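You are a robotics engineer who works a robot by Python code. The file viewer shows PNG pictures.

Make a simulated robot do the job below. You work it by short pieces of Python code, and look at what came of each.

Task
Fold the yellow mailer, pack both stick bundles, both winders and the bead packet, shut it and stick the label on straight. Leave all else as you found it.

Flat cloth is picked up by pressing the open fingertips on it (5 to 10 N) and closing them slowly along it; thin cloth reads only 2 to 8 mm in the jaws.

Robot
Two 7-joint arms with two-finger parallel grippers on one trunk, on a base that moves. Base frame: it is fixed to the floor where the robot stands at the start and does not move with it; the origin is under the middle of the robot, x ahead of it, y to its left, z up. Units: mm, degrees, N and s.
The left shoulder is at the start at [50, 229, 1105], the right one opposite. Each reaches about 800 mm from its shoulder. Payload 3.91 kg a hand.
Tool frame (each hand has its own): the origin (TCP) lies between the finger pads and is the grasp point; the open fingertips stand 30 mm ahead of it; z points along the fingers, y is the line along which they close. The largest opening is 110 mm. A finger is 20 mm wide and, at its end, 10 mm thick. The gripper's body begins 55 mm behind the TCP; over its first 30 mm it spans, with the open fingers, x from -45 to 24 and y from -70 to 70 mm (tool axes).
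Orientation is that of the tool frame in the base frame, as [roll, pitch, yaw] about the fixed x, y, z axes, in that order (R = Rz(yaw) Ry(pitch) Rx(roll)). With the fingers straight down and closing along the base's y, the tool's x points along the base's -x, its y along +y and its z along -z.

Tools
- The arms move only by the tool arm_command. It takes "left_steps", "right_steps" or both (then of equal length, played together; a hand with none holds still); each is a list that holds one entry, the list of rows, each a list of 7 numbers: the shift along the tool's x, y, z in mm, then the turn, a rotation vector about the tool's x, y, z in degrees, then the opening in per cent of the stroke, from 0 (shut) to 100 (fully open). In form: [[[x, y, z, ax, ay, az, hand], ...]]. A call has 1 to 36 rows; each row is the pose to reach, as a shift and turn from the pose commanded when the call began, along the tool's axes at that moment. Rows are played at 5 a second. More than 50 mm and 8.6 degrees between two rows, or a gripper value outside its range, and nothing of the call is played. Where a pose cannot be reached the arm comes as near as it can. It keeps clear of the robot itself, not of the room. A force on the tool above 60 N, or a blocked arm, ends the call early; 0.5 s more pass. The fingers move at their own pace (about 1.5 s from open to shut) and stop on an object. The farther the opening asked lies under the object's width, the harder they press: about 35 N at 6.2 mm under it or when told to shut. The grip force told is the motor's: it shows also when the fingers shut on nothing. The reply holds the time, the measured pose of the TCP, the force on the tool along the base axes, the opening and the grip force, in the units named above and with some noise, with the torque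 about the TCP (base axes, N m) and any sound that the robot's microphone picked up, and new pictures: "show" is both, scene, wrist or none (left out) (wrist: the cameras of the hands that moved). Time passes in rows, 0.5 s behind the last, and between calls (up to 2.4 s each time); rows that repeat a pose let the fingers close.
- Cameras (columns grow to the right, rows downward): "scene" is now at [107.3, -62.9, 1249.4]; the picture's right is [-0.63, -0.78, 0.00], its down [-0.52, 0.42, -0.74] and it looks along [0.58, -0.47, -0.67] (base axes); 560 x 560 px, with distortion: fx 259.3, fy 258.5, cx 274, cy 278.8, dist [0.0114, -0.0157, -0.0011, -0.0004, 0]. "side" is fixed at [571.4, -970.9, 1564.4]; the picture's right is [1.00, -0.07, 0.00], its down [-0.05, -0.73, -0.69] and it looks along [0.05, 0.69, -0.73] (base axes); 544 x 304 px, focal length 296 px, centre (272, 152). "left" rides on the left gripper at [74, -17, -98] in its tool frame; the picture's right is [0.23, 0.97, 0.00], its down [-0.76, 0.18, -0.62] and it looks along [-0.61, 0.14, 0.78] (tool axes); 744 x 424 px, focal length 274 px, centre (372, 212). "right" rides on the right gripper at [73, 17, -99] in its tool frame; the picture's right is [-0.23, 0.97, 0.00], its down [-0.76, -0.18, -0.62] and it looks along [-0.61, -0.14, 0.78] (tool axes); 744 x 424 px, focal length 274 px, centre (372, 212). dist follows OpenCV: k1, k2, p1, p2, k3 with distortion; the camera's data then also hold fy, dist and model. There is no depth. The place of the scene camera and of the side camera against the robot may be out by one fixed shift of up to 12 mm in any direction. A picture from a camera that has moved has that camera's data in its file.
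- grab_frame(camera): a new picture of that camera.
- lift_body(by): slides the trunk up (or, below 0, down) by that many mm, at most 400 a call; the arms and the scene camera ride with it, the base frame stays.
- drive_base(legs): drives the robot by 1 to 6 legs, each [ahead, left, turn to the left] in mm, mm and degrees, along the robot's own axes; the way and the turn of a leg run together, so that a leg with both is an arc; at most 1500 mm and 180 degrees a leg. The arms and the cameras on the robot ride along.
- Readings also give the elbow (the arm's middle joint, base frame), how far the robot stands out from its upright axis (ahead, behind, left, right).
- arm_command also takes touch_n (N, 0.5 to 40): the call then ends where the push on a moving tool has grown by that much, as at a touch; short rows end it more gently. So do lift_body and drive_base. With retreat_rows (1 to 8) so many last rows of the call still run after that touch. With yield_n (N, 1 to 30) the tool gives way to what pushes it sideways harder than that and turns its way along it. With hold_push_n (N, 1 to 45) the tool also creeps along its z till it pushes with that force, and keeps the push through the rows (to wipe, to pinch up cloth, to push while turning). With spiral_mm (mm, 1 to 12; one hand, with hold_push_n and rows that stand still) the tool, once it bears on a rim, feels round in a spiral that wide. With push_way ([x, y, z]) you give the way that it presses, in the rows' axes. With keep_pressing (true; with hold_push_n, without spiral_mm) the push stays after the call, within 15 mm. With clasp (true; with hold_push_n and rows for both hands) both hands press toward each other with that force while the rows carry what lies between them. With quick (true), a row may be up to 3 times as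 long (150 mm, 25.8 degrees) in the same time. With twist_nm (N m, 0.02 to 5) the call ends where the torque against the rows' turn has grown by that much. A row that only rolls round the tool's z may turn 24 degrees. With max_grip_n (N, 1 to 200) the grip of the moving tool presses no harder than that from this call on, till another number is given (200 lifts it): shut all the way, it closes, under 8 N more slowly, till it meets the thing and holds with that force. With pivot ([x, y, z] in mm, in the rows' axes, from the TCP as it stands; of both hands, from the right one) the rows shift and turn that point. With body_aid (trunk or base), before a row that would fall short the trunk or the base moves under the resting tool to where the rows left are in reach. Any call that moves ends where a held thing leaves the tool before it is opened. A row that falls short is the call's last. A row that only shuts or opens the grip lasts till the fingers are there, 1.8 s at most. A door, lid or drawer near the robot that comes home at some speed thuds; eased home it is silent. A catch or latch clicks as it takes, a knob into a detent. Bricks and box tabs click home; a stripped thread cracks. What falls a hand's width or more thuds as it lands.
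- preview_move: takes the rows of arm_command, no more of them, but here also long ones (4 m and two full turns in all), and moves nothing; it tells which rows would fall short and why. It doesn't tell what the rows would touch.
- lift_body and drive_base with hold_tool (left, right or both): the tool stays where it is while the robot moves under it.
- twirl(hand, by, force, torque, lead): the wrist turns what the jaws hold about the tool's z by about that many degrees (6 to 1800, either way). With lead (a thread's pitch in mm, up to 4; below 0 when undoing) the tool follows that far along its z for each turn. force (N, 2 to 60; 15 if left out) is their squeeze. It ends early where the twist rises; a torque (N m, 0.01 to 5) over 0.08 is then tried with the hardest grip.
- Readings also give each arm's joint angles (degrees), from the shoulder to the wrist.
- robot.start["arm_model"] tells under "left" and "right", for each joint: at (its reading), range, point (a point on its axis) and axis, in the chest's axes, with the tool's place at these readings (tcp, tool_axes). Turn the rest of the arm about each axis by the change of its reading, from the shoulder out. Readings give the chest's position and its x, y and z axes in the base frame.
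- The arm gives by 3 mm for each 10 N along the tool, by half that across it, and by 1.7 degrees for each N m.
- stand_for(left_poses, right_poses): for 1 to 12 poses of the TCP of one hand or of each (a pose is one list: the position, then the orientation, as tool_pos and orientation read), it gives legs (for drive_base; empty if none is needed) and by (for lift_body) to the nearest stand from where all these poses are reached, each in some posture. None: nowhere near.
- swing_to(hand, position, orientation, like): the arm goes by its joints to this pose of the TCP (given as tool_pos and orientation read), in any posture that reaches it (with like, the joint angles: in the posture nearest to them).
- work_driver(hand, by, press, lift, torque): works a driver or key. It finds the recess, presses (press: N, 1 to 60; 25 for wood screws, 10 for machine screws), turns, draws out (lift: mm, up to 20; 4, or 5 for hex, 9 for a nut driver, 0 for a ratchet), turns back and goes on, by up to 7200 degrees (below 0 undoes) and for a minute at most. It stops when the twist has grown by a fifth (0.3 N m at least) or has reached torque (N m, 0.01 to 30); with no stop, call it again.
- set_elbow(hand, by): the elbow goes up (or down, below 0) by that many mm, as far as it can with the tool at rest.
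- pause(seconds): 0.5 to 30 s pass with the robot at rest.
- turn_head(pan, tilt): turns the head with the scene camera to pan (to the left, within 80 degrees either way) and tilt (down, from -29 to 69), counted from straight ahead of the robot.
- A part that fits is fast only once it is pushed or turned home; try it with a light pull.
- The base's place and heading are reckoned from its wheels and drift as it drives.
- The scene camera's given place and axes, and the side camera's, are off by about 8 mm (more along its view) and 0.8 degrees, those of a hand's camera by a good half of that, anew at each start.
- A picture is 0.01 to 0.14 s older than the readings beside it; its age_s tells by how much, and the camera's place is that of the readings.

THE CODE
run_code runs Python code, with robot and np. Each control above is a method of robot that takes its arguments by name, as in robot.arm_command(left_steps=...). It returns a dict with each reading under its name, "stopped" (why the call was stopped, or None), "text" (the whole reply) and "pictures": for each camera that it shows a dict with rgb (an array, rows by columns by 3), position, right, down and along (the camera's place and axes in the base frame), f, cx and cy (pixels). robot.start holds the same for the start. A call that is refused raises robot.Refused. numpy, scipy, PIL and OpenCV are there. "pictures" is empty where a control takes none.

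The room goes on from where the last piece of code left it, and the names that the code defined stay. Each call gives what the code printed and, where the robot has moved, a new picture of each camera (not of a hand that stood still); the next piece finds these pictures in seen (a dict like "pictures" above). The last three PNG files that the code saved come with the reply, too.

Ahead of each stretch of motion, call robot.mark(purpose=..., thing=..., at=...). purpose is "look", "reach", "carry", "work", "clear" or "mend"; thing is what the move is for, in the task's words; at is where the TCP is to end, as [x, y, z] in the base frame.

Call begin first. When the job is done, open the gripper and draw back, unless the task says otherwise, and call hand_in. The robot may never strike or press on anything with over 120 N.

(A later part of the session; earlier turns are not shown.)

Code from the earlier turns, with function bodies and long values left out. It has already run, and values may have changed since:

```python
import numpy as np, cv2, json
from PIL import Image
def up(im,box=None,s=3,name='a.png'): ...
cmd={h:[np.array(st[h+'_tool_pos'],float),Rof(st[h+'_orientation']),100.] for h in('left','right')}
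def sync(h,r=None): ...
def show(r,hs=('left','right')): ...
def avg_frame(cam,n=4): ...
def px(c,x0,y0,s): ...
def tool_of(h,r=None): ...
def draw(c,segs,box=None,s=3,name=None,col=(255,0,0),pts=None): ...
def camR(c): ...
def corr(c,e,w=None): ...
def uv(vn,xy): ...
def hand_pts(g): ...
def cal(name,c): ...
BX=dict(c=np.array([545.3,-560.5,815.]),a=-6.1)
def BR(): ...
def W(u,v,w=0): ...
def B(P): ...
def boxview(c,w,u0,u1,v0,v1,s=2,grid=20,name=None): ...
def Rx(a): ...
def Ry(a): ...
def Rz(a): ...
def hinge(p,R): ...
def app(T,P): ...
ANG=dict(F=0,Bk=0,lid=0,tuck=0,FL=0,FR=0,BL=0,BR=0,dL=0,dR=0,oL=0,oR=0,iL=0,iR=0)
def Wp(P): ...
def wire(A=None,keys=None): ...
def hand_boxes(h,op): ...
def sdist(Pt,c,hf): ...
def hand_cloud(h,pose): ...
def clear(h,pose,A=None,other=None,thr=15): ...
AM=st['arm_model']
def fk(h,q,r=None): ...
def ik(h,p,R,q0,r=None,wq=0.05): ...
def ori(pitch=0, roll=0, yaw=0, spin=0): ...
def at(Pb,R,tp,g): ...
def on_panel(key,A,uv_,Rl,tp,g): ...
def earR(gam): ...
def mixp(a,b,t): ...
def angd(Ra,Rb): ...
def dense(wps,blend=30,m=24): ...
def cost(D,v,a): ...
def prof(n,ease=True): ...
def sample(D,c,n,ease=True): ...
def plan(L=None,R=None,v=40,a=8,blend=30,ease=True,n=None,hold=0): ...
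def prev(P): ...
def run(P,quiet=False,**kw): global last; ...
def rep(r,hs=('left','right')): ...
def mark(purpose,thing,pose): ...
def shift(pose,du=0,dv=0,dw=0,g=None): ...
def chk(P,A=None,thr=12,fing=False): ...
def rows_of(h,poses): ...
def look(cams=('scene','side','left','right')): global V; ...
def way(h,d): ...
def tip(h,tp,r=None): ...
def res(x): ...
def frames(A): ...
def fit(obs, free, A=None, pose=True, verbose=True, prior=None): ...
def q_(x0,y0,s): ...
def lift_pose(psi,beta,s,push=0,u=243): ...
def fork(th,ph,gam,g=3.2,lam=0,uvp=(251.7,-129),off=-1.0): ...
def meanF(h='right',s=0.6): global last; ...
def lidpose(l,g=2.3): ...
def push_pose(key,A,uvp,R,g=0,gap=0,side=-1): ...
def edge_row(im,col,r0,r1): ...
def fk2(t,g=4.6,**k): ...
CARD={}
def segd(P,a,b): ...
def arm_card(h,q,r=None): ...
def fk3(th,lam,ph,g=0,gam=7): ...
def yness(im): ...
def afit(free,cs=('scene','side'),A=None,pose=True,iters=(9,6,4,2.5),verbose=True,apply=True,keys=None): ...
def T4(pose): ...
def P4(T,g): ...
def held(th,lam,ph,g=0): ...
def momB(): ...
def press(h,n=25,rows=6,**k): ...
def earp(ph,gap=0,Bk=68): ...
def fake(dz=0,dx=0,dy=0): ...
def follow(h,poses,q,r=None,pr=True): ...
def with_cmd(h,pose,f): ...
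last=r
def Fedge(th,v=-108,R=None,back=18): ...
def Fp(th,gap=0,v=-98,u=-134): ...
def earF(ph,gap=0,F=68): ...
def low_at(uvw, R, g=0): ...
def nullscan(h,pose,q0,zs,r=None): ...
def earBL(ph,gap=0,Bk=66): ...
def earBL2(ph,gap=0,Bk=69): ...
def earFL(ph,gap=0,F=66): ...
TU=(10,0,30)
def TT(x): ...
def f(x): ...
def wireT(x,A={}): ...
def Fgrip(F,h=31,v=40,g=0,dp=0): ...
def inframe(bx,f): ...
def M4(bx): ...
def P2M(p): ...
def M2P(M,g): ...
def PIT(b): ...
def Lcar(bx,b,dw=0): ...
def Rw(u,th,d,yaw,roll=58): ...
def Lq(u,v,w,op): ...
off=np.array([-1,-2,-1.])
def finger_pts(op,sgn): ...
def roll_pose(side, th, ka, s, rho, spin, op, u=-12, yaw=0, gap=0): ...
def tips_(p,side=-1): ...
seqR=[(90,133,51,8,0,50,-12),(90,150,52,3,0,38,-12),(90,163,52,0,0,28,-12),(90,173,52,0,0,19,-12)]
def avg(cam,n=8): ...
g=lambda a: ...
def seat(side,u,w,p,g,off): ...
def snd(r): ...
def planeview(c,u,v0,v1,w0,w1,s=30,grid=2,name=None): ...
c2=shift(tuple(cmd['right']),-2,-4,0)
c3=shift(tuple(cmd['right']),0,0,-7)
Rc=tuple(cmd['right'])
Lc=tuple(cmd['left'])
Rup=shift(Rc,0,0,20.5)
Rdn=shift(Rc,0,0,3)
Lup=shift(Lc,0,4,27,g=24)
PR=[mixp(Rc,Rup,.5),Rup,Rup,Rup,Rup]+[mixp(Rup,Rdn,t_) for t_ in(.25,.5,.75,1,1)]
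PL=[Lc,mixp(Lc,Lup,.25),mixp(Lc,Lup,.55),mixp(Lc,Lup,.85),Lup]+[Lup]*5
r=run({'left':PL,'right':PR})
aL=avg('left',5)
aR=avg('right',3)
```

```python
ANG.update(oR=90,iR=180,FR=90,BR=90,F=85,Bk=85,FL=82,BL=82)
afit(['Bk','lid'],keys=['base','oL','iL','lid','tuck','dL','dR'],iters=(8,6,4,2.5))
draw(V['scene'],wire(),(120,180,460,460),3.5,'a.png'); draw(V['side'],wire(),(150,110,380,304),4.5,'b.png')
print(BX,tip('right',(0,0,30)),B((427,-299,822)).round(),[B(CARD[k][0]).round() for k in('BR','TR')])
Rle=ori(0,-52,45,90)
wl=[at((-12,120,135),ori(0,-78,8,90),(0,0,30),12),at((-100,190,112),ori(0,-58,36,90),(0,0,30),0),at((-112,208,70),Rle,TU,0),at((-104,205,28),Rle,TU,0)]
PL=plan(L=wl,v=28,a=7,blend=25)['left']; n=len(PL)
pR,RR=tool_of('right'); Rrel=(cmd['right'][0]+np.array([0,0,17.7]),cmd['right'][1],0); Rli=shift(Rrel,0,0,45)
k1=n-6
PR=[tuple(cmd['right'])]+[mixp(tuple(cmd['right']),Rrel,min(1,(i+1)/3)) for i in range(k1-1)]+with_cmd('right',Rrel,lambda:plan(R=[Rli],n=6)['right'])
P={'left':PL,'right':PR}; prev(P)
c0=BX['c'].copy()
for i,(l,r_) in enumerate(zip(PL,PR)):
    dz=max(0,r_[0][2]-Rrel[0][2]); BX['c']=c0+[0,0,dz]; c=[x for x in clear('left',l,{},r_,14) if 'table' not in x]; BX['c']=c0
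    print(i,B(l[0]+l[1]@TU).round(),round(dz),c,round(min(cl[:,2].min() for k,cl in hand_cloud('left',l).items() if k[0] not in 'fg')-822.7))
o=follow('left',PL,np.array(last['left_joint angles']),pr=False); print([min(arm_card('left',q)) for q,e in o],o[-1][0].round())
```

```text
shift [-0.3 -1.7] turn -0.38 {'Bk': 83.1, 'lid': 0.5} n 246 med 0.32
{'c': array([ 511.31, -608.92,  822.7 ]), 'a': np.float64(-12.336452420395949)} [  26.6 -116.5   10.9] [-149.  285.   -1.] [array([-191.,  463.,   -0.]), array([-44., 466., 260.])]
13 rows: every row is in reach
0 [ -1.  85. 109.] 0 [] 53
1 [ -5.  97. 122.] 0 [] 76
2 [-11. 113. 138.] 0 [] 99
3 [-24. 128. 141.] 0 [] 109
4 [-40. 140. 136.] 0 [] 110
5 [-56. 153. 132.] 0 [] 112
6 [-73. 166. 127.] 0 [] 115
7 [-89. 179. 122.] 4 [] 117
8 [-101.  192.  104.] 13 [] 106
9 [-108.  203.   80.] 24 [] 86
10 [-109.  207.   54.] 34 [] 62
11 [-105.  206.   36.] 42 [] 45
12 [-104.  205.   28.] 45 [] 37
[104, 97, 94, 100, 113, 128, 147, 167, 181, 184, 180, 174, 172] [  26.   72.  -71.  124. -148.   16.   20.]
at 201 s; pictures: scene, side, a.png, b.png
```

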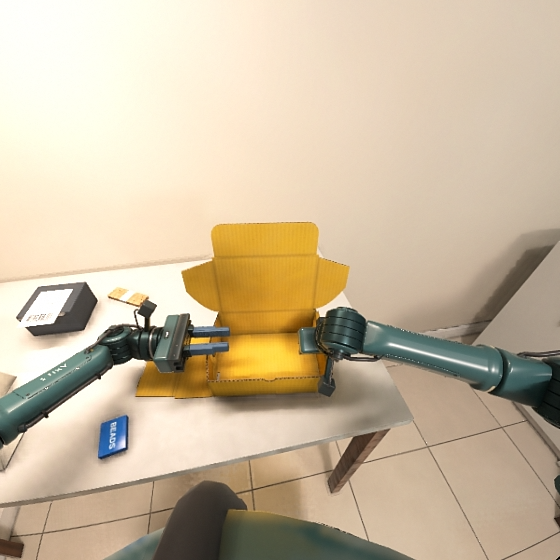

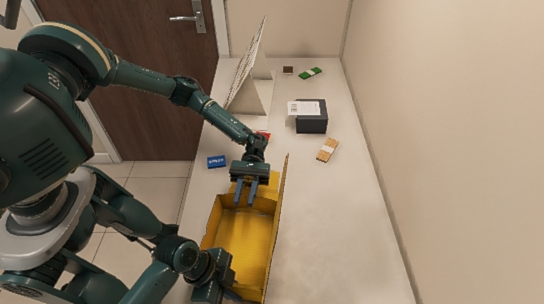

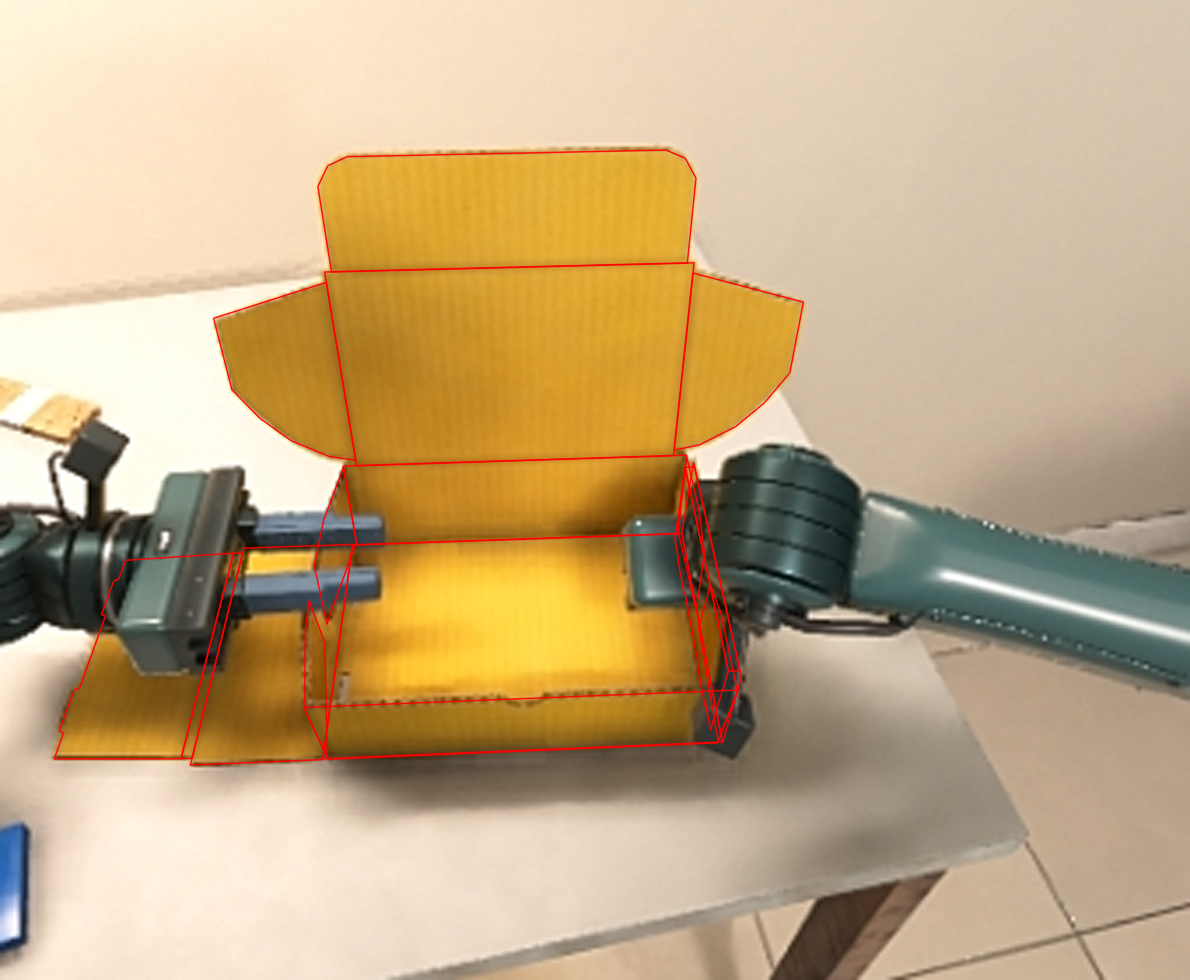

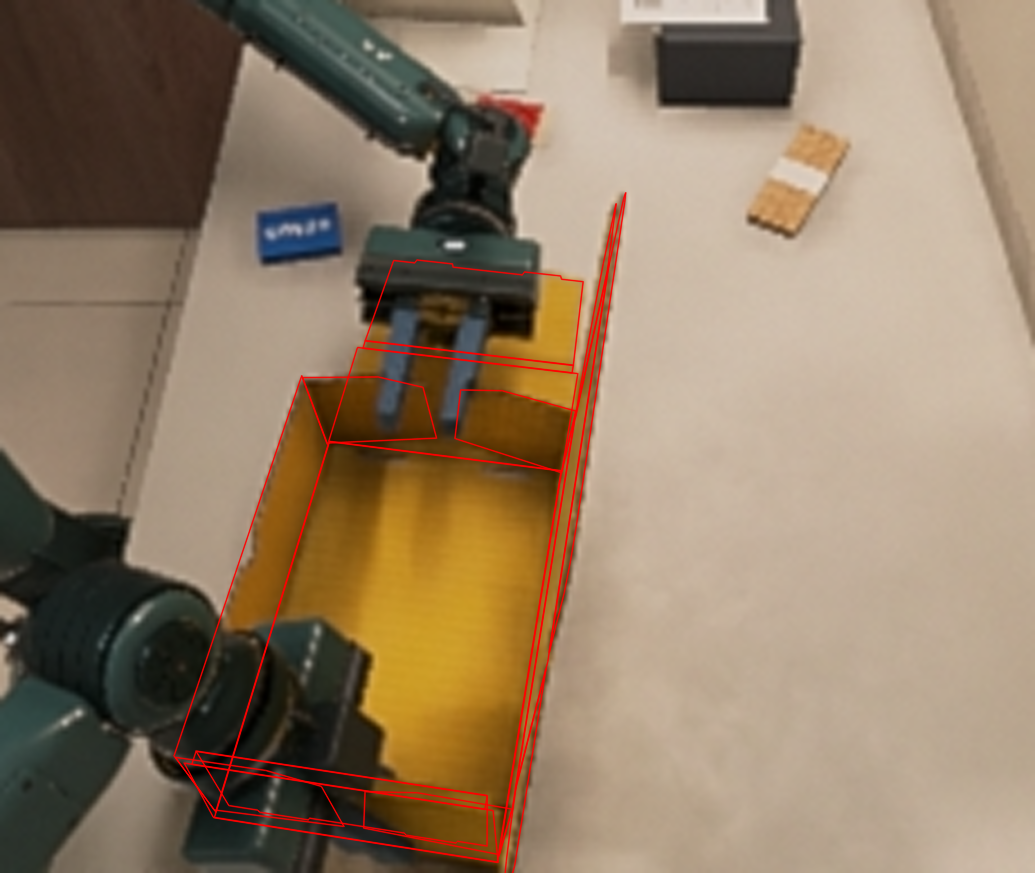

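```python
import inspect
look()
a=draw(V['scene'],wire(),s=2); Image.fromarray(a).save('a.png')
b=draw(V['side'],wire(),s=2.5); Image.fromarray(b).save('b.png')
c=np.vstack([V['left']['rgb'],V['right']['rgb']]); Image.fromarray(c).save('c.png')
for h in P:
    print(h)
    for p in P[h]: print(B(p[0]).round(1),(BR().T@p[1])[:,2].round(2),(BR().T@p[1])[:,1].round(2),round(p[2],1))
print(last['text'])
print(off)
```

```text
left
[ -2.3 114.9  99.8] [ 0.04 -1.   -0.03] [-1.   -0.04  0.  ] 22.1
[ -7.5 127.7 115.3] [ 0.07 -0.99 -0.1 ] [-1.   -0.07  0.  ] 18.3
[-15.5 144.1 133.6] [ 0.13 -0.97 -0.18] [-0.99 -0.13  0.  ] 13.6
[-31.  158.4 139.2] [ 0.2  -0.94 -0.26] [-0.98 -0.21  0.01] 10.2
[-49.8 170.  136.7] [ 0.28 -0.9  -0.32] [-0.95 -0.3   0.02] 7.9
[-68.5 181.7 134.2] [ 0.35 -0.85 -0.38] [-0.92 -0.39  0.02] 5.6
[-87.3 193.4 131.6] [ 0.42 -0.79 -0.45] [-0.88 -0.47  0.02] 3.4
[-105.8  205.   128.3] [ 0.47 -0.72 -0.5 ] [-0.83 -0.55  0.01] 1.2
[-120.3  216.2  112.8] [ 0.52 -0.65 -0.56] [-0.78 -0.63  0.  ] 0.1
[-128.5  224.6   89.7] [ 0.55 -0.59 -0.6 ] [-0.73 -0.68  0.  ] 0.0
[-129.8  227.8   64.1] [ 0.56 -0.56 -0.62] [-0.71 -0.71  0.  ] 0.0
[-126.5  226.6   46.2] [ 0.56 -0.56 -0.62] [-0.71 -0.71 -0.  ] 0.0
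[-125.1  226.1   38.6] [ 0.56 -0.56 -0.62] [-0.71 -0.71 -0.  ] 0.0
right
[  14.  -113.4   19.7] [ 0.48  0.01 -0.88] [-0.01  1.    0.  ] 0
[  14.  -113.4   25.6] [ 0.48  0.01 -0.88] [-0.01  1.    0.  ] 0.0
[  14.  -113.4   31.5] [ 0.48  0.01 -0.88] [-0.01  1.    0.  ] 0.0
[  14.  -113.4   37.4] [ 0.48  0.01 -0.88] [-0.01  1.    0.  ] 0
[  14.  -113.4   37.4] [ 0.48  0.01 -0.88] [-0.01  1.    0.  ] 0
[  14.  -113.4   37.4] [ 0.48  0.01 -0.88] [-0.01  1.    0.  ] 0
[  14.  -113.4   37.4] [ 0.48  0.01 -0.88] [-0.01  1.    0.  ] 0
[  14.  -113.4   41.7] [ 0.48  0.01 -0.88] [-0.01  1.    0.  ] 0.0
[  14.  -113.4   50.3] [ 0.48  0.01 -0.88] [-0.01  1.    0.  ] 0.0
[  14.  -113.4   61. ] [ 0.48  0.01 -0.88] [-0.01  1.    0.  ] 0.0
[  14.  -113.4   71.7] [ 0.48  0.01 -0.88] [-0.01  1.    0.  ] 0.0
[  14.  -113.4   79.2] [ 0.48  0.01 -0.88] [-0.01  1.    0.  ] 0.0
[  14.  -113.4   82.4] [ 0.48  0.01 -0.88] [-0.01  1.    0.  ] 0.0
time: 201.1
left_tool_pos: [533.4, -501.2, 914.8]
left_orientation: [53.5, -90.0, 25.3]
left_wrist_force: [0.2, -0.2, 0.1]
left_ft_torque: [0.02, 0.03, -0.03]
left_opening: 26.4
left_gripper_force: 0.1
left_joint angles: [41.4, 32.9, -64.2, 70.7, -27.7, 63.1, -108.2]
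left_elbow: [338.8, -148.3, 1010.4]
right_tool_pos: [498.7, -725.6, 860.1]
right_orientation: [179.7, 27.9, 167.6]
right_wrist_force: [-3.2, -2.4, 35.6]
right_ft_torque: [0.14, 1.31, -0.17]
right_opening: 9.6
right_gripper_force: 4.3
right_joint angles: [40.4, 43.2, -66.4, 114.3, -152.6, 81.9, -108.7]
right_elbow: [238.5, -951.4, 1029.4]
left joints allow a turn about the tool's z of: [70.0, -320.0]
right joints allow a turn about the tool's z of: [290.0, -110.0]
trunk travel left (down, up): [-428.0, 75.0]
robot x, y, heading: [75.1, -506.5, -5.5]
stands out: [526.0, 295.0, 455.0, 495.0]
chest position: [66.3, -506.6, 1206.7]
chest axes: [[0.9955, -0.0952, 0.0027], [0.0952, 0.9955, -0.0008], [-0.0027, 0.0011, 1.0]]
head pan, tilt: [-9.9, 42.0]
heard: click, click
[-1. -2. -1.]
at 201 s; pictures: a.png, b.png, c.png
```

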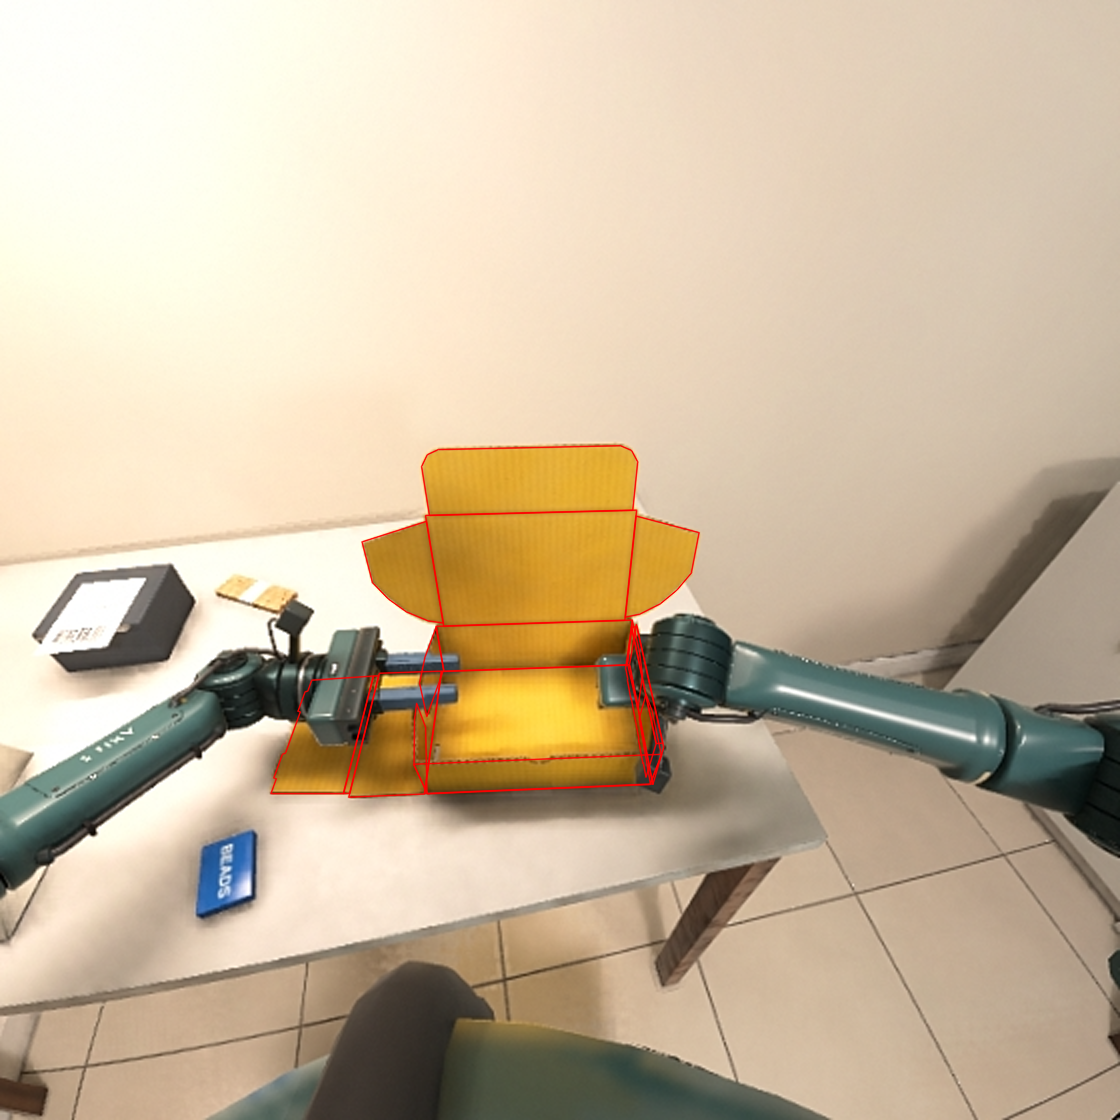

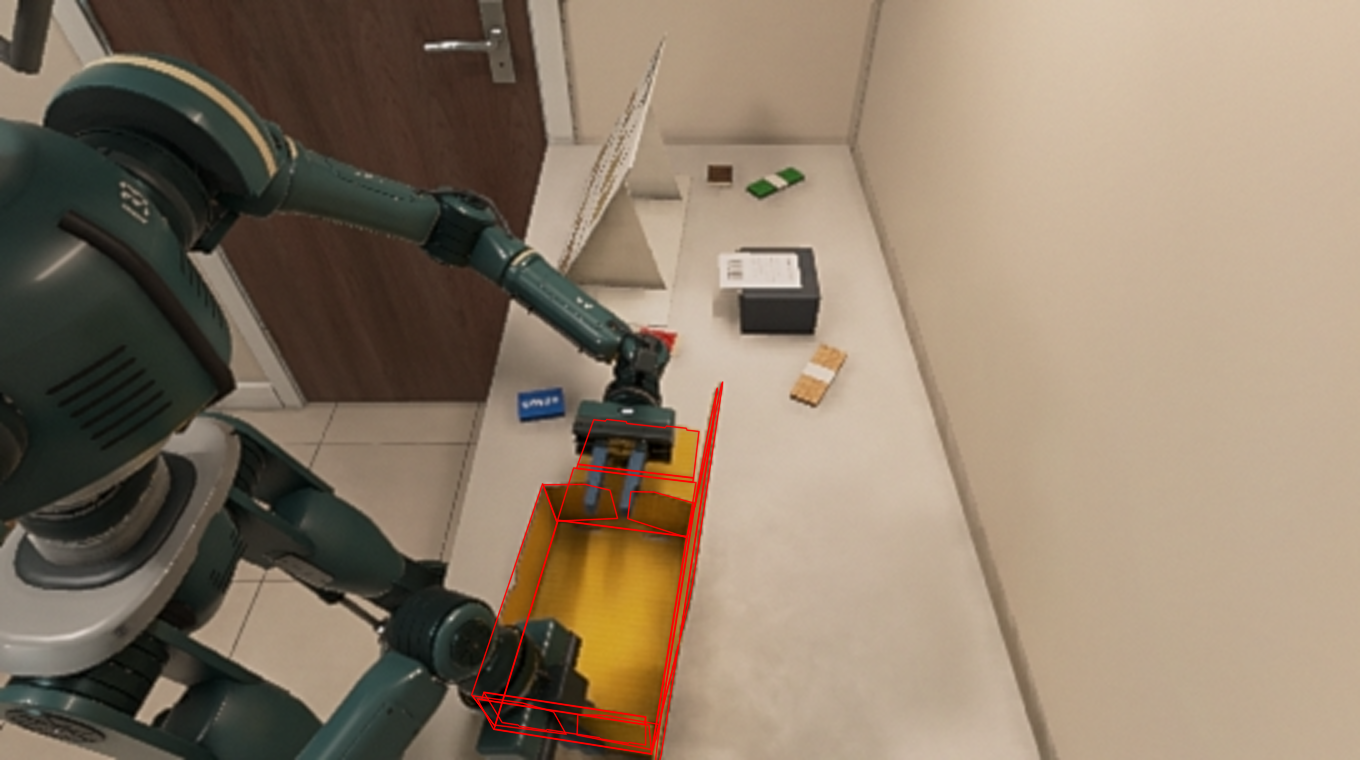

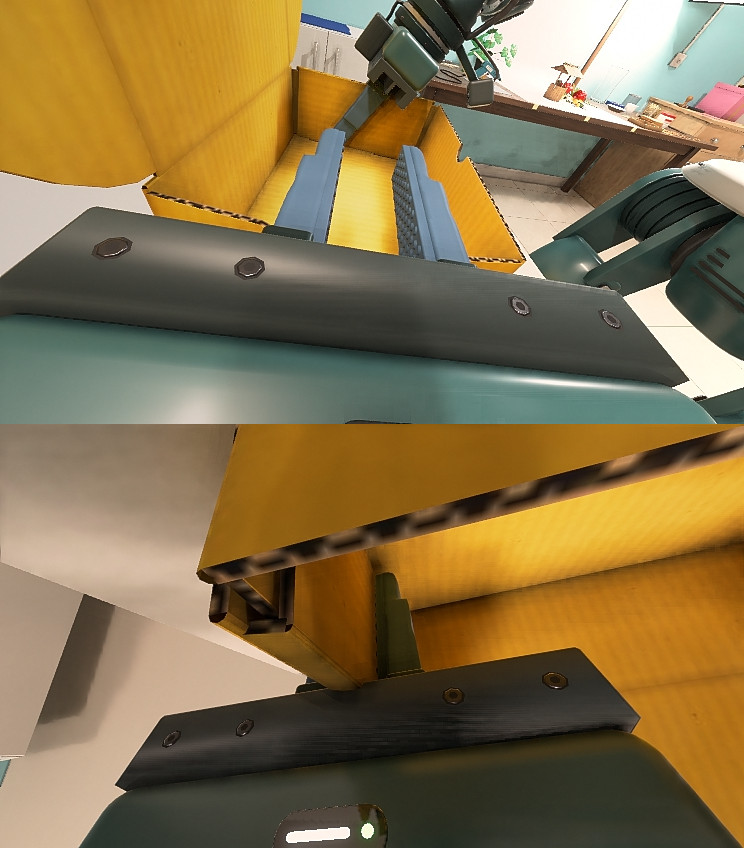

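```python
offL=np.array([0,2.,1.])
def Lw(u,th,d,yaw,roll=58):
    c,s=np.cos(np.radians(th)),np.sin(np.radians(th))
    return at(np.array([u,118+d*c+3*s,d*s-3*c])+offL,ori(0,-roll,yaw,90),TU,0)
print(AM['left']['range'])
q=last['left_joint angles']
for yaw in(45,32,20):
    print('yaw',yaw)
    Rle_=ori(0,-52,yaw,90)
    e0=at((-104,205,28),Rle_,TU,0); e1=at((-60,163,28),Rle_,TU,0)
    seq=[mixp(tuple(cmd['left']),shift(e0,20,-30,90),.5),shift(e0,20,-30,90),e0,e1,Lw(-56,36,60,yaw,52),Lw(-45,55,62,yaw*.75,55),Lw(-28,75,64,yaw*.35,58),Lw(-12,91,64,0,58)]
    follow('left',seq,q)
    for p,th in zip(seq[4:],(36,55,75,91)): print('   ',th,clear('left',p,{'oL':th,'iL':0},None,12))
    sv=BX['c'].copy(); BX['c']=sv+[0,0,45]
    print('  lifted',clear('left',e0,None,None,12),clear('left',e1,None,None,12)); BX['c']=sv
```

```text
[[-66.0, 170.0], [-23.0, 147.0], [-147.0, 147.0], [2.0, 144.0], [-164.0, 164.0], [-115.0, 115.0], [-172.0, 172.0]]
yaw 45
[-52. 152. 110.] [ 48.  59. -79. 109. -38.  22. -84.] 0.2 elbow [ 295.  -42. 1091.] [253, 127, 147]
[-105.  196.  129.] [  15.   66.  -41.  135. -129.   39.    7.] 0.4 elbow [ 215.  -11. 1078.] [320, 210, 212]
[-125.  226.   39.] [   5.   68.  -47.  124. -133.   21.   -0.] 0.0 elbow [ 191.   -5. 1079.] [342, 173, 172]
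[-81. 184.  39.] [  14.   55.  -49.  120. -135.   32.   -0.] 0.0 elbow [ 219.  -44. 1026.] [287, 177, 189]
[-77. 191.  44.] [  15.   57.  -49.  120. -132.   31.   -1.] 0.0 elbow [ 221.  -40. 1033.] [288, 172, 182]
[-62. 183.  59.] [  21.   56.  -50.  114. -104.   32.  -31.] 0.1 elbow [ 241.  -45. 1036.] [272, 147, 159]
[-36. 169.  69.] [ 27.  46. -45. 100. -81.  52. -62.] 0.1 elbow [ 272.  -83. 1011.] [228, 115, 142]
[-12. 153.  72.] [ 37.  36. -47.  85. -75.  69. -76.] 0.1 elbow [ 320. -129. 1008.] [181, 108, 167]
    36 ['f-1/oL 1', 'f+1/oL -3', 'g+1/oL 2', 'f-1/sL -0', 'g-1/sL 1', 'f+1/sL -3', 'g+1/sL -1', 'f-1/iL -0', 'g-1/iL -1', 'f+1/iL 1', 'g+1/iL -1', 'body/iL -0']
    55 ['f-1/oL 5', 'f+1/oL 1', 'f+1/sL 4', 'g+1/sL 3', 'g+1/iL 3']
    75 ['f-1/oL 5', 'f+1/oL 2']
    91 ['f-1/FL -1', 'f+1/FL -2']
  lifted ['body/table -7'] ['f-1/oL 2', 'g-1/oL -6', 'f+1/oL 1', 'g+1/oL -0', 'g-1/sL -3', 'g-1/iL 2', 'body/iL 7', 'body/table -7']
yaw 32
[-50. 154. 110.] [ 46.  57. -74. 104. -40.  32. -86.] 0.1 elbow [ 299.  -49. 1082.] [244, 113, 137]
[-100.  200.  129.] [ 44.  72. -70. 128. -99.  29. -20.] 0.4 elbow [ 248.   -3. 1131.] [319, 175, 176]
[-120.  230.   39.] [ 32.  72. -73. 118. -87.  18. -44.] 0.2 elbow [ 232.   -2. 1113.] [324, 136, 136]
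[-76. 188.  39.] [  36.   61.  -71.  113. -102.   24.  -29.] 0.1 elbow [ 266.  -33. 1075.] [271, 143, 156]
[-72. 196.  44.] [ 37.  62. -71. 113. -99.  24. -31.] 0.0 elbow [ 266.  -30. 1080.] [274, 138, 149]
[-57. 186.  59.] [ 36.  58. -65. 108. -81.  32. -52.] 0.1 elbow [ 274.  -42. 1067.] [259, 123, 139]
[-34. 170.  69.] [ 39.  50. -60.  97. -68.  48. -70.] 0.1 elbow [ 301.  -73. 1046.] [221, 104, 140]
[-12. 153.  72.] [ 45.  41. -61.  85. -65.  61. -79.] 0.0 elbow [ 336. -112. 1039.] [183, 100, 167]
    36 ['f-1/oL 2', 'f+1/oL -1', 'g+1/oL 4', 'f-1/sL 1', 'g-1/sL 3', 'f+1/sL -2', 'g+1/sL -0', 'f-1/iL 1', 'g-1/iL -1', 'f+1/iL -0', 'g+1/iL -1', 'body/iL -7']
    55 ['f-1/oL 5', 'f+1/oL 2']
    75 ['f-1/oL 5', 'f+1/oL 3']
    91 ['f-1/FL -1', 'f+1/FL -2']
  lifted ['body/table -7'] ['f-1/oL 1', 'g-1/oL -6', 'f+1/oL 1', 'g+1/oL -3', 'g-1/sL -8', 'g-1/iL -7', 'body/iL -5', 'body/table -7']
yaw 20
[-47. 156. 110.] [ 46.  54. -72.  99. -40.  41. -88.] 0.1 elbow [ 306.  -58. 1076.] [233, 103, 133]
[-94. 203. 129.] [ 54.  70. -78. 121. -74.  35. -49.] 0.2 elbow [ 266.   -9. 1139.] [306, 145, 146]
[-114.  233.   39.] [ 40.  70. -77. 111. -64.  29. -72.] 0.1 elbow [ 250.   -9. 1113.] [308, 106, 106]
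[-70. 191.  39.] [ 47.  60. -80. 106. -73.  29. -60.] 0.1 elbow [ 291.  -40. 1090.] [256, 117, 134]
[-66. 198.  44.] [ 47.  60. -79. 106. -71.  31. -61.] 0.0 elbow [ 290.  -37. 1093.] [259, 112, 127]
[-53. 187.  59.] [ 47.  57. -75. 102. -64.  37. -69.] 0.0 elbow [ 300.  -48. 1085.] [245, 105, 127]
[-32. 170.  69.] [ 49.  50. -72.  93. -58.  47. -78.] 0.0 elbow [ 323.  -74. 1071.] [215, 96, 141]
[-12. 153.  72.] [ 52.  43. -73.  85. -57.  56. -82.] 0.0 elbow [ 349. -105. 1065.] [185, 97, 167]
    36 ['f-1/oL 3', 'f+1/oL 0', 'f-1/sL 2', 'g-1/sL 5', 'f+1/sL 0', 'g+1/sL 1', 'f-1/iL 2', 'g-1/iL -0', 'f+1/iL 0', 'g+1/iL -0', 'body/iL -10']
    55 ['f-1/oL 5', 'f+1/oL 3']
    75 ['f-1/oL 5', 'f+1/oL 4']
    91 ['f-1/FL -1', 'f+1/FL -2']
  lifted ['body/table -7'] ['f-1/oL 1', 'g-1/oL -6', 'f+1/oL 1', 'g+1/oL -6', 'g-1/sL -8', 'g+1/sL -1', 'g-1/iL -8', 'g+1/iL 1', 'body/iL -6', 'body/table -7']
at 201 s; pictures: none, as the robot has not moved
```

```python
def rollp(p,deg,piv=(0,-121,-3)):
    Rr=BR()@Rx(deg)@BR().T; o=W(*piv); return (o+Rr@(p[0]-o),Rr@p[1],p[2])
yaw=38
Rle=ori(0,-52,yaw,90)
e0=at((-104,203,28),Rle,TU,0); e1=at((-60,165,28),Rle,TU,0)
for dg in(8,10,12):
    print(dg,clear('left',rollp(e0,-dg),None,None,12),clear('left',rollp(e1,-dg),None,None,12))
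print(clear('left',e0,None,None,30))
print(B(Rrel[0]),B(Rli[0]),B(cmd['right'][0]),B(last['right_tool_pos']))
Rti=shift(rollp(Rrel,11),dw=2)
follow('right',[Rrel,Rti],last['right_joint angles'])
print(clear('right',Rrel,None,None,12))
PL=plan(L=[shift(tuple(cmd['left']),-8,35,45,10),shift(e0,8,-5,95,0),e0],v=42,a=8,blend=40)['left']
n=len(PL); print(n)
PR=[mixp(tuple(cmd['right']),Rrel,min(1,(i+1)/4)) for i in range(n-6)]+with_cmd('right',Rrel,lambda:plan(R=[Rti],n=6)['right'])
P={'left':PL,'right':PR}
for i,(p,q_r) in enumerate(zip(PL,PR)):
    dg=np.degrees(np.arcsin((BR().T@q_r[1])[2,1]))
    print(i,B(p[0]).round(),round(dg,1),clear('left',rollp(p,-dg),None,None,12))
prev(P)
o=follow('left',PL,last['left_joint angles'])
```

```text
8 ['body/table -24'] ['f-1/oL 0', 'g-1/oL -5', 'f+1/oL -1', 'g+1/oL -2', 'f-1/sL 3', 'g-1/sL -7', 'g-1/iL -6', 'body/iL -2', 'body/table -19']
10 ['body/table -40', 'cyl/table -4', 'wr/table 1'] ['g-1/oL 3', 'g+1/oL 3', 'g-1/sL 2', 'g-1/iL -0', 'body/iL -9', 'body/table -33', 'cyl/table 2', 'wr/table 8']
12 ['body/table -55', 'cyl/table -21', 'wr/table -16'] ['body/iL -16', 'body/table -47', 'cyl/table -13', 'wr/table -9']
[]
[  14.03 -113.42   37.4 ] [  14.03 -113.42   82.4 ] [  14.03 -113.42   19.7 ] [  12.61 -116.68   37.4 ]
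[  14. -113.   37.] [  41.   43.  -67.  114. -154.   82. -109.] 0.0 elbow [ 238. -950. 1030.] 
[  14. -121.   40.] [  37.   49.  -63.  116. -149.   69. -108.] 0.0 elbow [ 210. -974. 1039.] 
['cam/F 4', 'f-1/BR -2', 'g-1/BR -2', 'f+1/BR 2', 'g+1/BR 1', 'g-1/FR -1', 'g+1/FR 1', 'body/FR 1', 'cam/FR 6', 'f-1/oR -5', 'g-1/oR -5', 'f+1/oR 5', 'g+1/oR 4', 'body/oR -2', 'cam/oR 6', 'g-1/sR -4', 'g+1/sR -2', 'body/sR -1', 'cam/sR 8', 'f-1/iR 1', 'g-1/iR 2', 'f+1/iR -2', 'g+1/iR -2', 'body/iR -1', 'cam/iR 8']
12
0 [ -2. 118. 104.] 0.3 []
1 [ -8. 137. 127.] 0.3 []
2 [-24. 156. 136.] 0.3 []
3 [-39. 166. 136.] 0.3 []
4 [-54. 177. 136.] 0.3 []
5 [-69. 188. 135.] 0.3 []
6 [-84. 199. 135.] 1.3 []
7 [-99. 210. 134.] 3.4 []
8 [-114.  221.  115.] 6.0 []
9 [-119.  224.   77.] 8.6 ['body/table 9']
10 [-121.  226.   50.] 10.5 ['body/table -32', 'cyl/table 3', 'wr/table 8']
11 [-122.  226.   39.] 11.3 ['body/table -49', 'cyl/table -15', 'wr/table -10']
12 rows: every row is in reach
[ -2. 118. 104.] [  42.   34.  -64.   72.  -27.   64. -107.] 0.0 elbow [ 338. -141. 1017.] [169, 103, 192]
[ -8. 137. 127.] [  43.   40.  -63.   78.  -27.   63. -104.] 0.0 elbow [ 332. -118. 1030.] [181, 91, 165]
[-24. 156. 136.] [ 42.  48. -64.  89. -28.  53. -99.] 0.0 elbow [ 313.  -81. 1049.] [211, 86, 132]
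[-39. 166. 136.] [ 42.  55. -66.  98. -31.  44. -94.] 0.0 elbow [ 297.  -55. 1068.] [238, 92, 117]
[-54. 177. 136.] [ 43.  61. -69. 106. -36.  36. -87.] 0.0 elbow [ 282.  -34. 1091.] [265, 104, 114]
[-69. 188. 135.] [ 47.  67. -74. 113. -43.  28. -78.] 0.1 elbow [ 270.  -18. 1115.] [290, 120, 123]
[-84. 199. 135.] [ 53.  72. -81. 120. -57.  21. -62.] 0.1 elbow [ 259.   -5. 1139.] [313, 140, 140]
[-99. 210. 134.] [ 56.  76. -85. 126. -82.  18. -35.] 0.2 elbow [ 245.    3. 1156.] [334, 161, 161]
[-114.  221.  115.] [  51.   78.  -83.  130. -108.   19.  -10.] 0.2 elbow [ 233.    8. 1156.] [345, 176, 176]
[-119.  224.   77.] [  46.   76.  -85.  126. -116.   16.   -8.] 0.1 elbow [ 235.    4. 1142.] [336, 166, 166]
[-121.  226.   50.] [  43.   74.  -86.  123. -118.   12.   -8.] 0.0 elbow [ 239.    0. 1130.] [327, 158, 158]
[-122.  226.   39.] [  42.   73.  -86.  121. -119.   11.   -9.] 0.0 elbow [ 240.   -2. 1125.] [323, 154, 154]
at 201 s; pictures: scene, side
```

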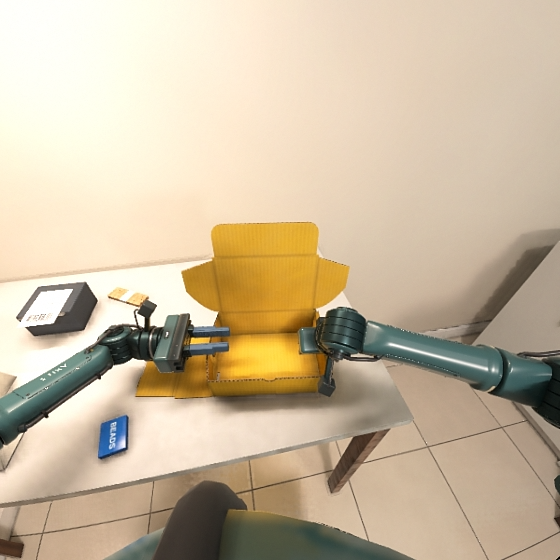

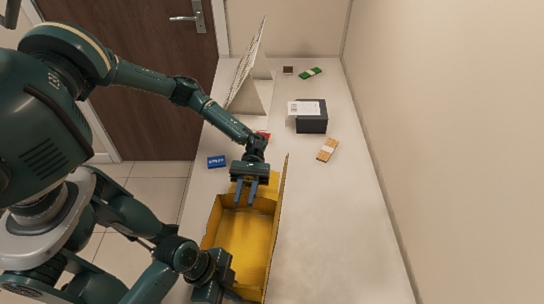

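```python
Rle=ori(0,-52,45,90)
e0=at((-104,205,28),Rle,TU,0); e1=at((-60,163,28),Rle,TU,0)
PL=plan(L=[shift(tuple(cmd['left']),-14,38,45,10),shift(e0,4,-3,92,0),e0],v=42,a=8,blend=40)['left']
n=len(PL); print(n)
PR=[mixp(tuple(cmd['right']),Rrel,min(1,(i+1)/4)) for i in range(n-6)]+with_cmd('right',Rrel,lambda:plan(R=[Rli],n=6)['right'])
P={'left':PL,'right':PR}
for i,(p,q_r) in enumerate(zip(PL,PR)):
    dz=max(0,B(q_r[0])[2]-37.4)
    print(i,B(p[0]).round(),round(dz,1),[c for c in clear('left',shift(p,dw=-dz),None,None,15) if 'table' not in c])
t=prev(P)
if 'every row' in t:
    mark('reach','mailer left side wall',e0)
    r=run(P,max_grip_n=200); snd(r)
    look()
    sv=BX['c'].copy(); BX['c']=sv+[0,0,45]
    draw(V['scene'],wire(),(90,200,370,480),4,'a.png'); draw(V['left'],wire(),None,1.6,'b.png'); draw(V['side'],wire(),(160,120,330,304),5,'c.png'); BX['c']=sv
```

```text
12
0 [ -4. 119. 104.] 0 []
1 [-13. 140. 128.] 0 []
2 [-30. 158. 136.] 0 []
3 [-44. 168. 135.] 0 []
4 [-59. 179. 134.] 0 []
5 [-74. 189. 133.] 0 []
6 [-88. 200. 133.] 4.3 []
7 [-103.  210.  132.] 12.9 []
8 [-118.  221.  120.] 23.6 []
9 [-123.  225.   80.] 34.3 []
10 [-125.  226.   51.] 41.8 []
11 [-125.  226.   39.] 45.0 []
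12 rows: every row is in reach
t 205.8 stopped: None
  | left joints allow a turn about the tool's z of: [210.0, -230.0]
  | right joints allow a turn about the tool's z of: [300.0, -110.0]
  left box [-126.2  226.1   39.6] err [-1.2  0.   1. ] 0.5 F [ 0.6 -0.3 -0.1] T [-0.01 -0.   -0.03] op 0.0 gf 27.2 q [  10.   70.  -53.  125. -139.   19.    7.]
  right box [  12.2 -116.4   82.5] err [-1.8 -2.9  0.1] 0.5 F [ 0.9 -0.3 -0.8] T [-0.13  0.02  0.02] op 9.0 gf 35.2 q [  44.   44.  -65.  120. -149.   88. -108.]
SOUND: []
at 206 s; pictures: scene, right, left, side, a.png, b.png, c.png
```

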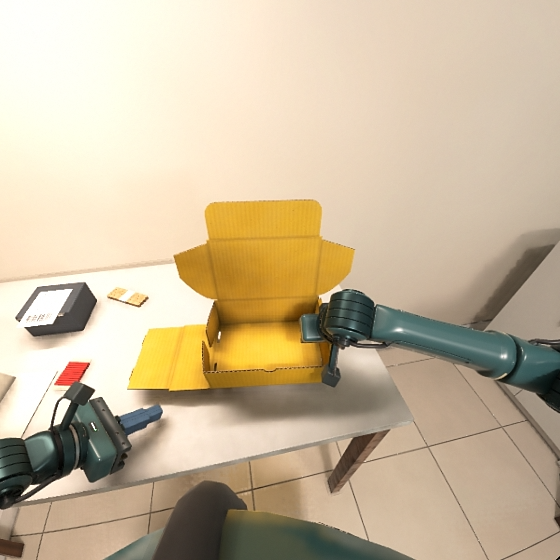

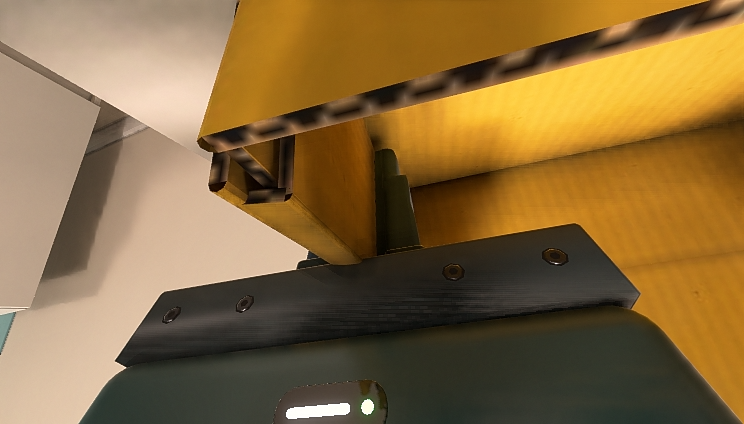

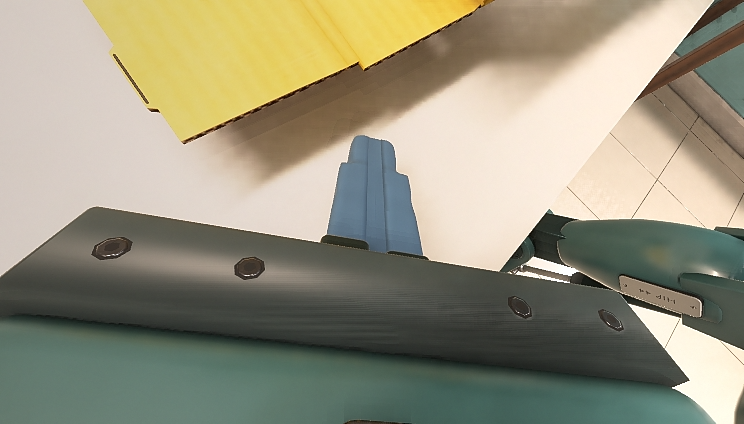

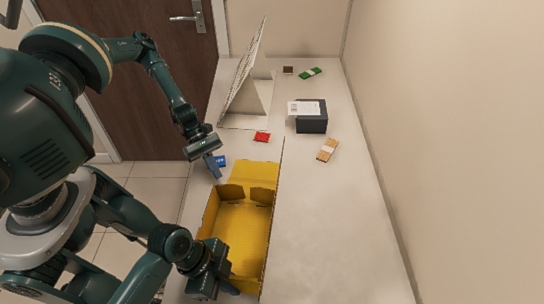

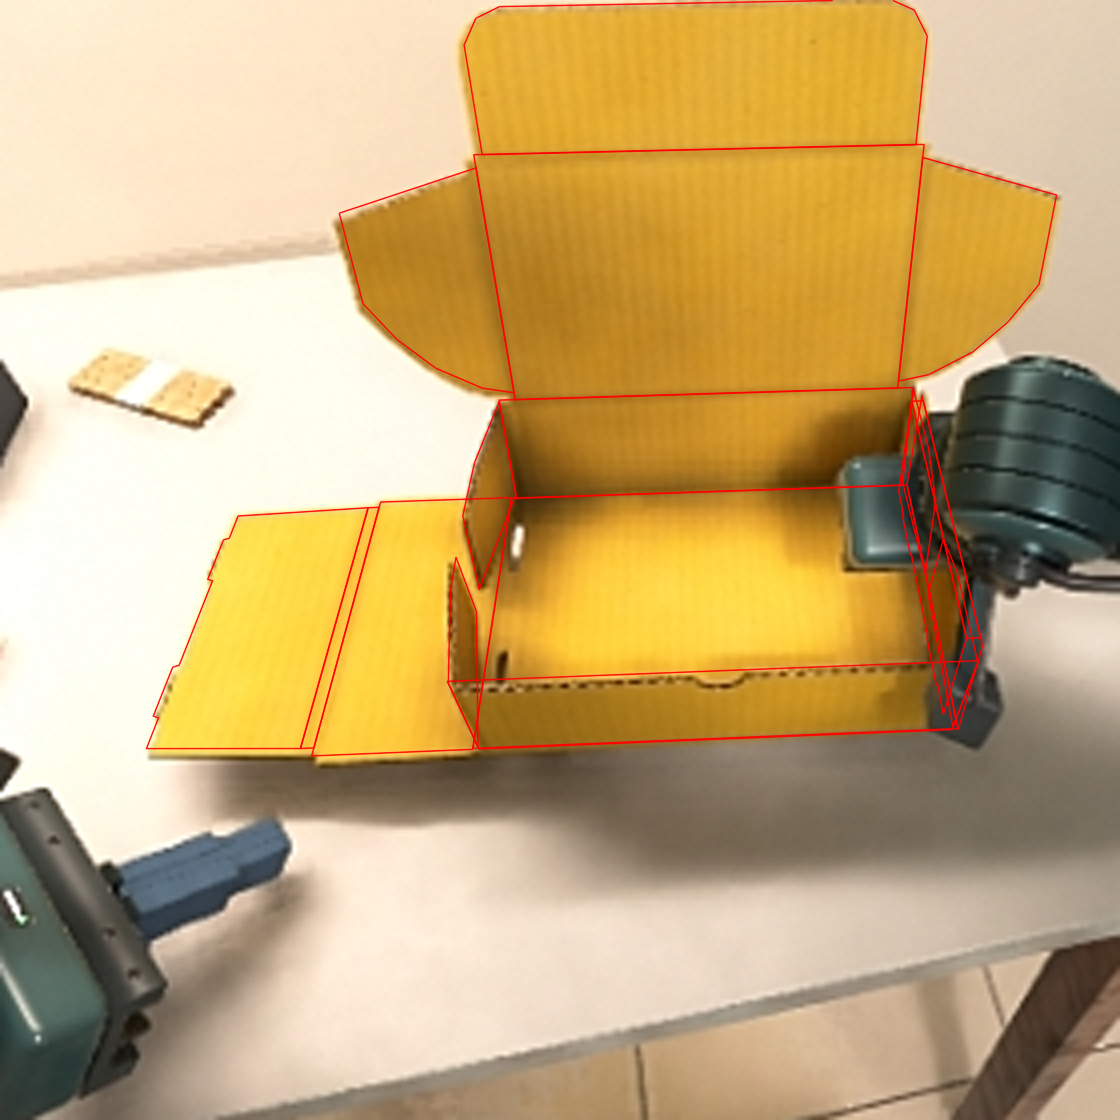

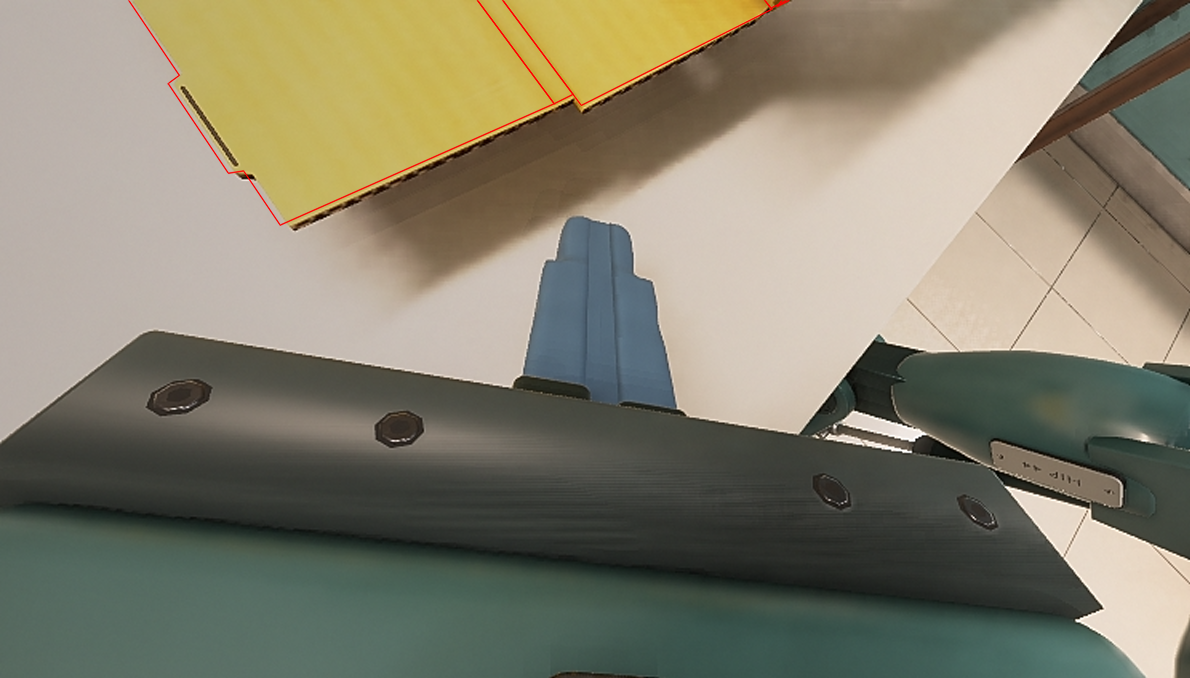

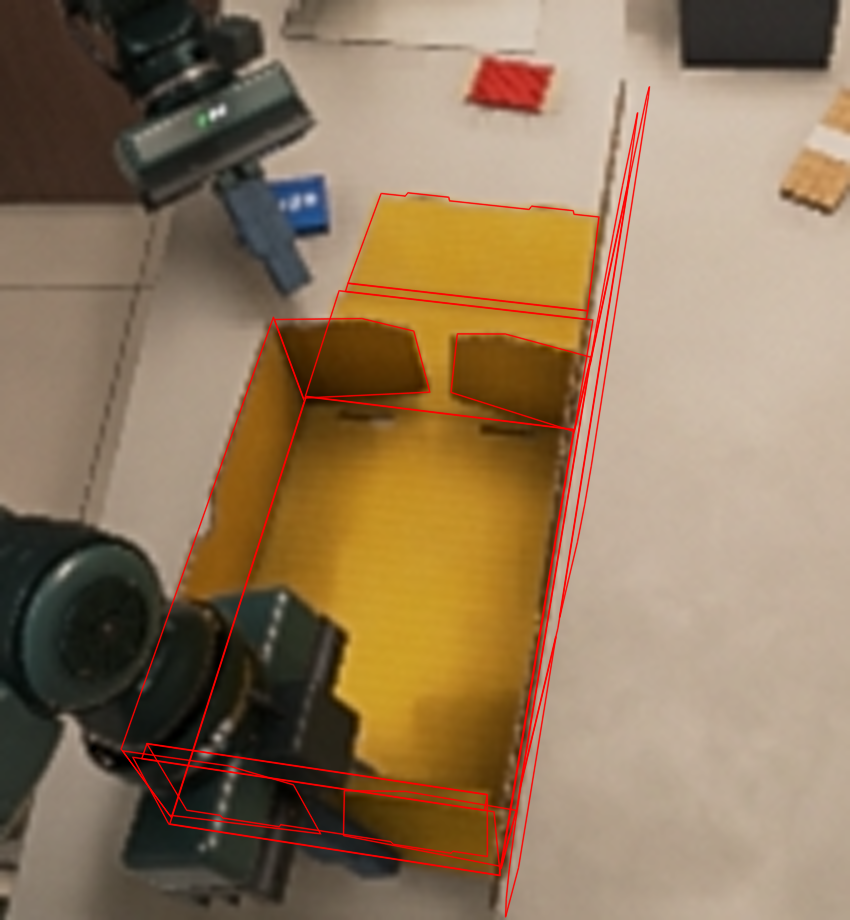

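```python
ANG.update(Bk=85,lid=1)
seqL=[(70,0,-4,55,80,0,-10),(72,6,18,50,58,0,-12),(76,16,32,42,32,12,-14),(83,31,38,34,10,40,-14),(88,52,41,28,0,65,-13),(90,75,44,24,0,72,-12),(90,95,46,20,0,64,-12),(90,115,48,14,0,59,-12),(90,133,51,8,0,50,-12),(90,150,52,3,0,38,-12),(90,163,52,0,0,28,-12)]
RP=[shift(roll_pose(1,*s),*offL) for s in seqL]
pre=[e1,Lw(-56,36,60,45,52),Lw(-42,54,64,28,55)]
o=follow('left',pre+RP,last['left_joint angles'])
for s,p in zip(seqL,RP):
    print(s[:2],tips_(p,1),clear('left',p,{'oL':s[0],'iL':s[1],'FL':min(90,max(82,s[0])),'BL':min(90,max(82,s[0]))},Rrel,12))
try: print(seqR)
except Exception as e: print(e)
```

```text
[-81. 184.  39.] [  18.   57.  -55.  120. -139.   29.    6.] 0.0 elbow [ 232.  -38. 1039.] [282, 175, 189]
[-77. 191.  44.] [  19.   59.  -55.  120. -136.   29.    5.] 0.0 elbow [ 234.  -34. 1046.] [284, 170, 182]
[-56. 187.  60.] [ 22.  54. -48. 111. -94.  37. -44.] 0.2 elbow [ 250.  -48. 1035.] [263, 131, 144]
[-10. 179.  76.] [ 38.  39. -47.  86. -76.  71. -85.] 0.1 elbow [ 322. -114. 1019.] [184, 93, 147]
[-12. 184. 106.] [ 41.  41. -46.  91. -80.  73. -99.] 0.0 elbow [ 329. -106. 1033.] [186, 99, 143]
[-14. 175. 123.] [  45.   41.  -49.   96.  -87.   76. -116.] 0.0 elbow [ 343. -110. 1046.] [180, 117, 167]
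[-14. 158. 127.] [  50.   38.  -54.   98.  -94.   80. -129.] 0.0 elbow [ 360. -124. 1054.] [168, 133, 205]
[-13. 141. 119.] [  53.   35.  -58.   98.  -99.   82. -134.] 0.0 elbow [ 374. -141. 1057.] [157, 141, 239]
[-12. 121. 109.] [  55.   31.  -61.   97. -104.   83. -130.] 0.0 elbow [ 384. -161. 1056.] [150, 145, 271]
[-12. 110.  98.] [  56.   28.  -64.   96. -107.   85. -128.] 0.0 elbow [ 391. -177. 1055.] [148, 147, 294]
[-12. 106.  85.] [  57.   25.  -67.   95. -111.   87. -125.] 0.0 elbow [ 398. -191. 1057.] [147, 147, 316]
[-12. 104.  74.] [  58.   22.  -71.   93. -115.   90. -123.] 0.0 elbow [ 404. -206. 1059.] [150, 150, 337]
[-12. 106.  65.] [  59.   21.  -73.   91. -117.   92. -122.] 0.0 elbow [ 408. -217. 1061.] [153, 153, 352]
[-12. 110.  60.] [  60.   20.  -75.   90. -118.   94. -121.] 0.0 elbow [ 409. -221. 1062.] [154, 154, 358]
(70, 0) [array([154.5,  59.2]), array([154.5,  59.2])] ['f-1/oL 5']
(72, 6) [array([160.9,  86.6]), array([160.9,  86.6])] ['f-1/iL 5']
(76, 16) [array([151.3, 104.6]), array([158.9,  97.8])] []
(83, 31) [array([125.1, 113.2]), array([157.8,  91.2])] []
(88, 52) [array([ 98.6, 108.1]), array([156. ,  77.5])] []
(90, 75) [array([76.1, 96.5]), array([141.9,  67.3])] ['f-1/iL 5']
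(90, 95) [array([69.4, 80.9]), array([129.5,  59.1])] ['f-1/iL 4']
(90, 115) [array([69.9, 63.5]), array([127.2,  49.3])] ['f-1/iL 3']
(90, 133) [array([74.9, 47.6]), array([124.4,  40.7])] ['f-1/iL 2']
(90, 150) [array([85.3, 35.8]), array([123.3,  33.8])] ['f-1/iL 2']
(90, 163) [array([95.7, 29.8]), array([123.7,  29.8])] ['f-1/iL 2']
[(90, 133, 51, 8, 0, 50, -12), (90, 150, 52, 3, 0, 38, -12), (90, 163, 52, 0, 0, 28, -12), (90, 173, 52, 0, 0, 19, -12)]
at 206 s; pictures: none, as the robot has not moved
```

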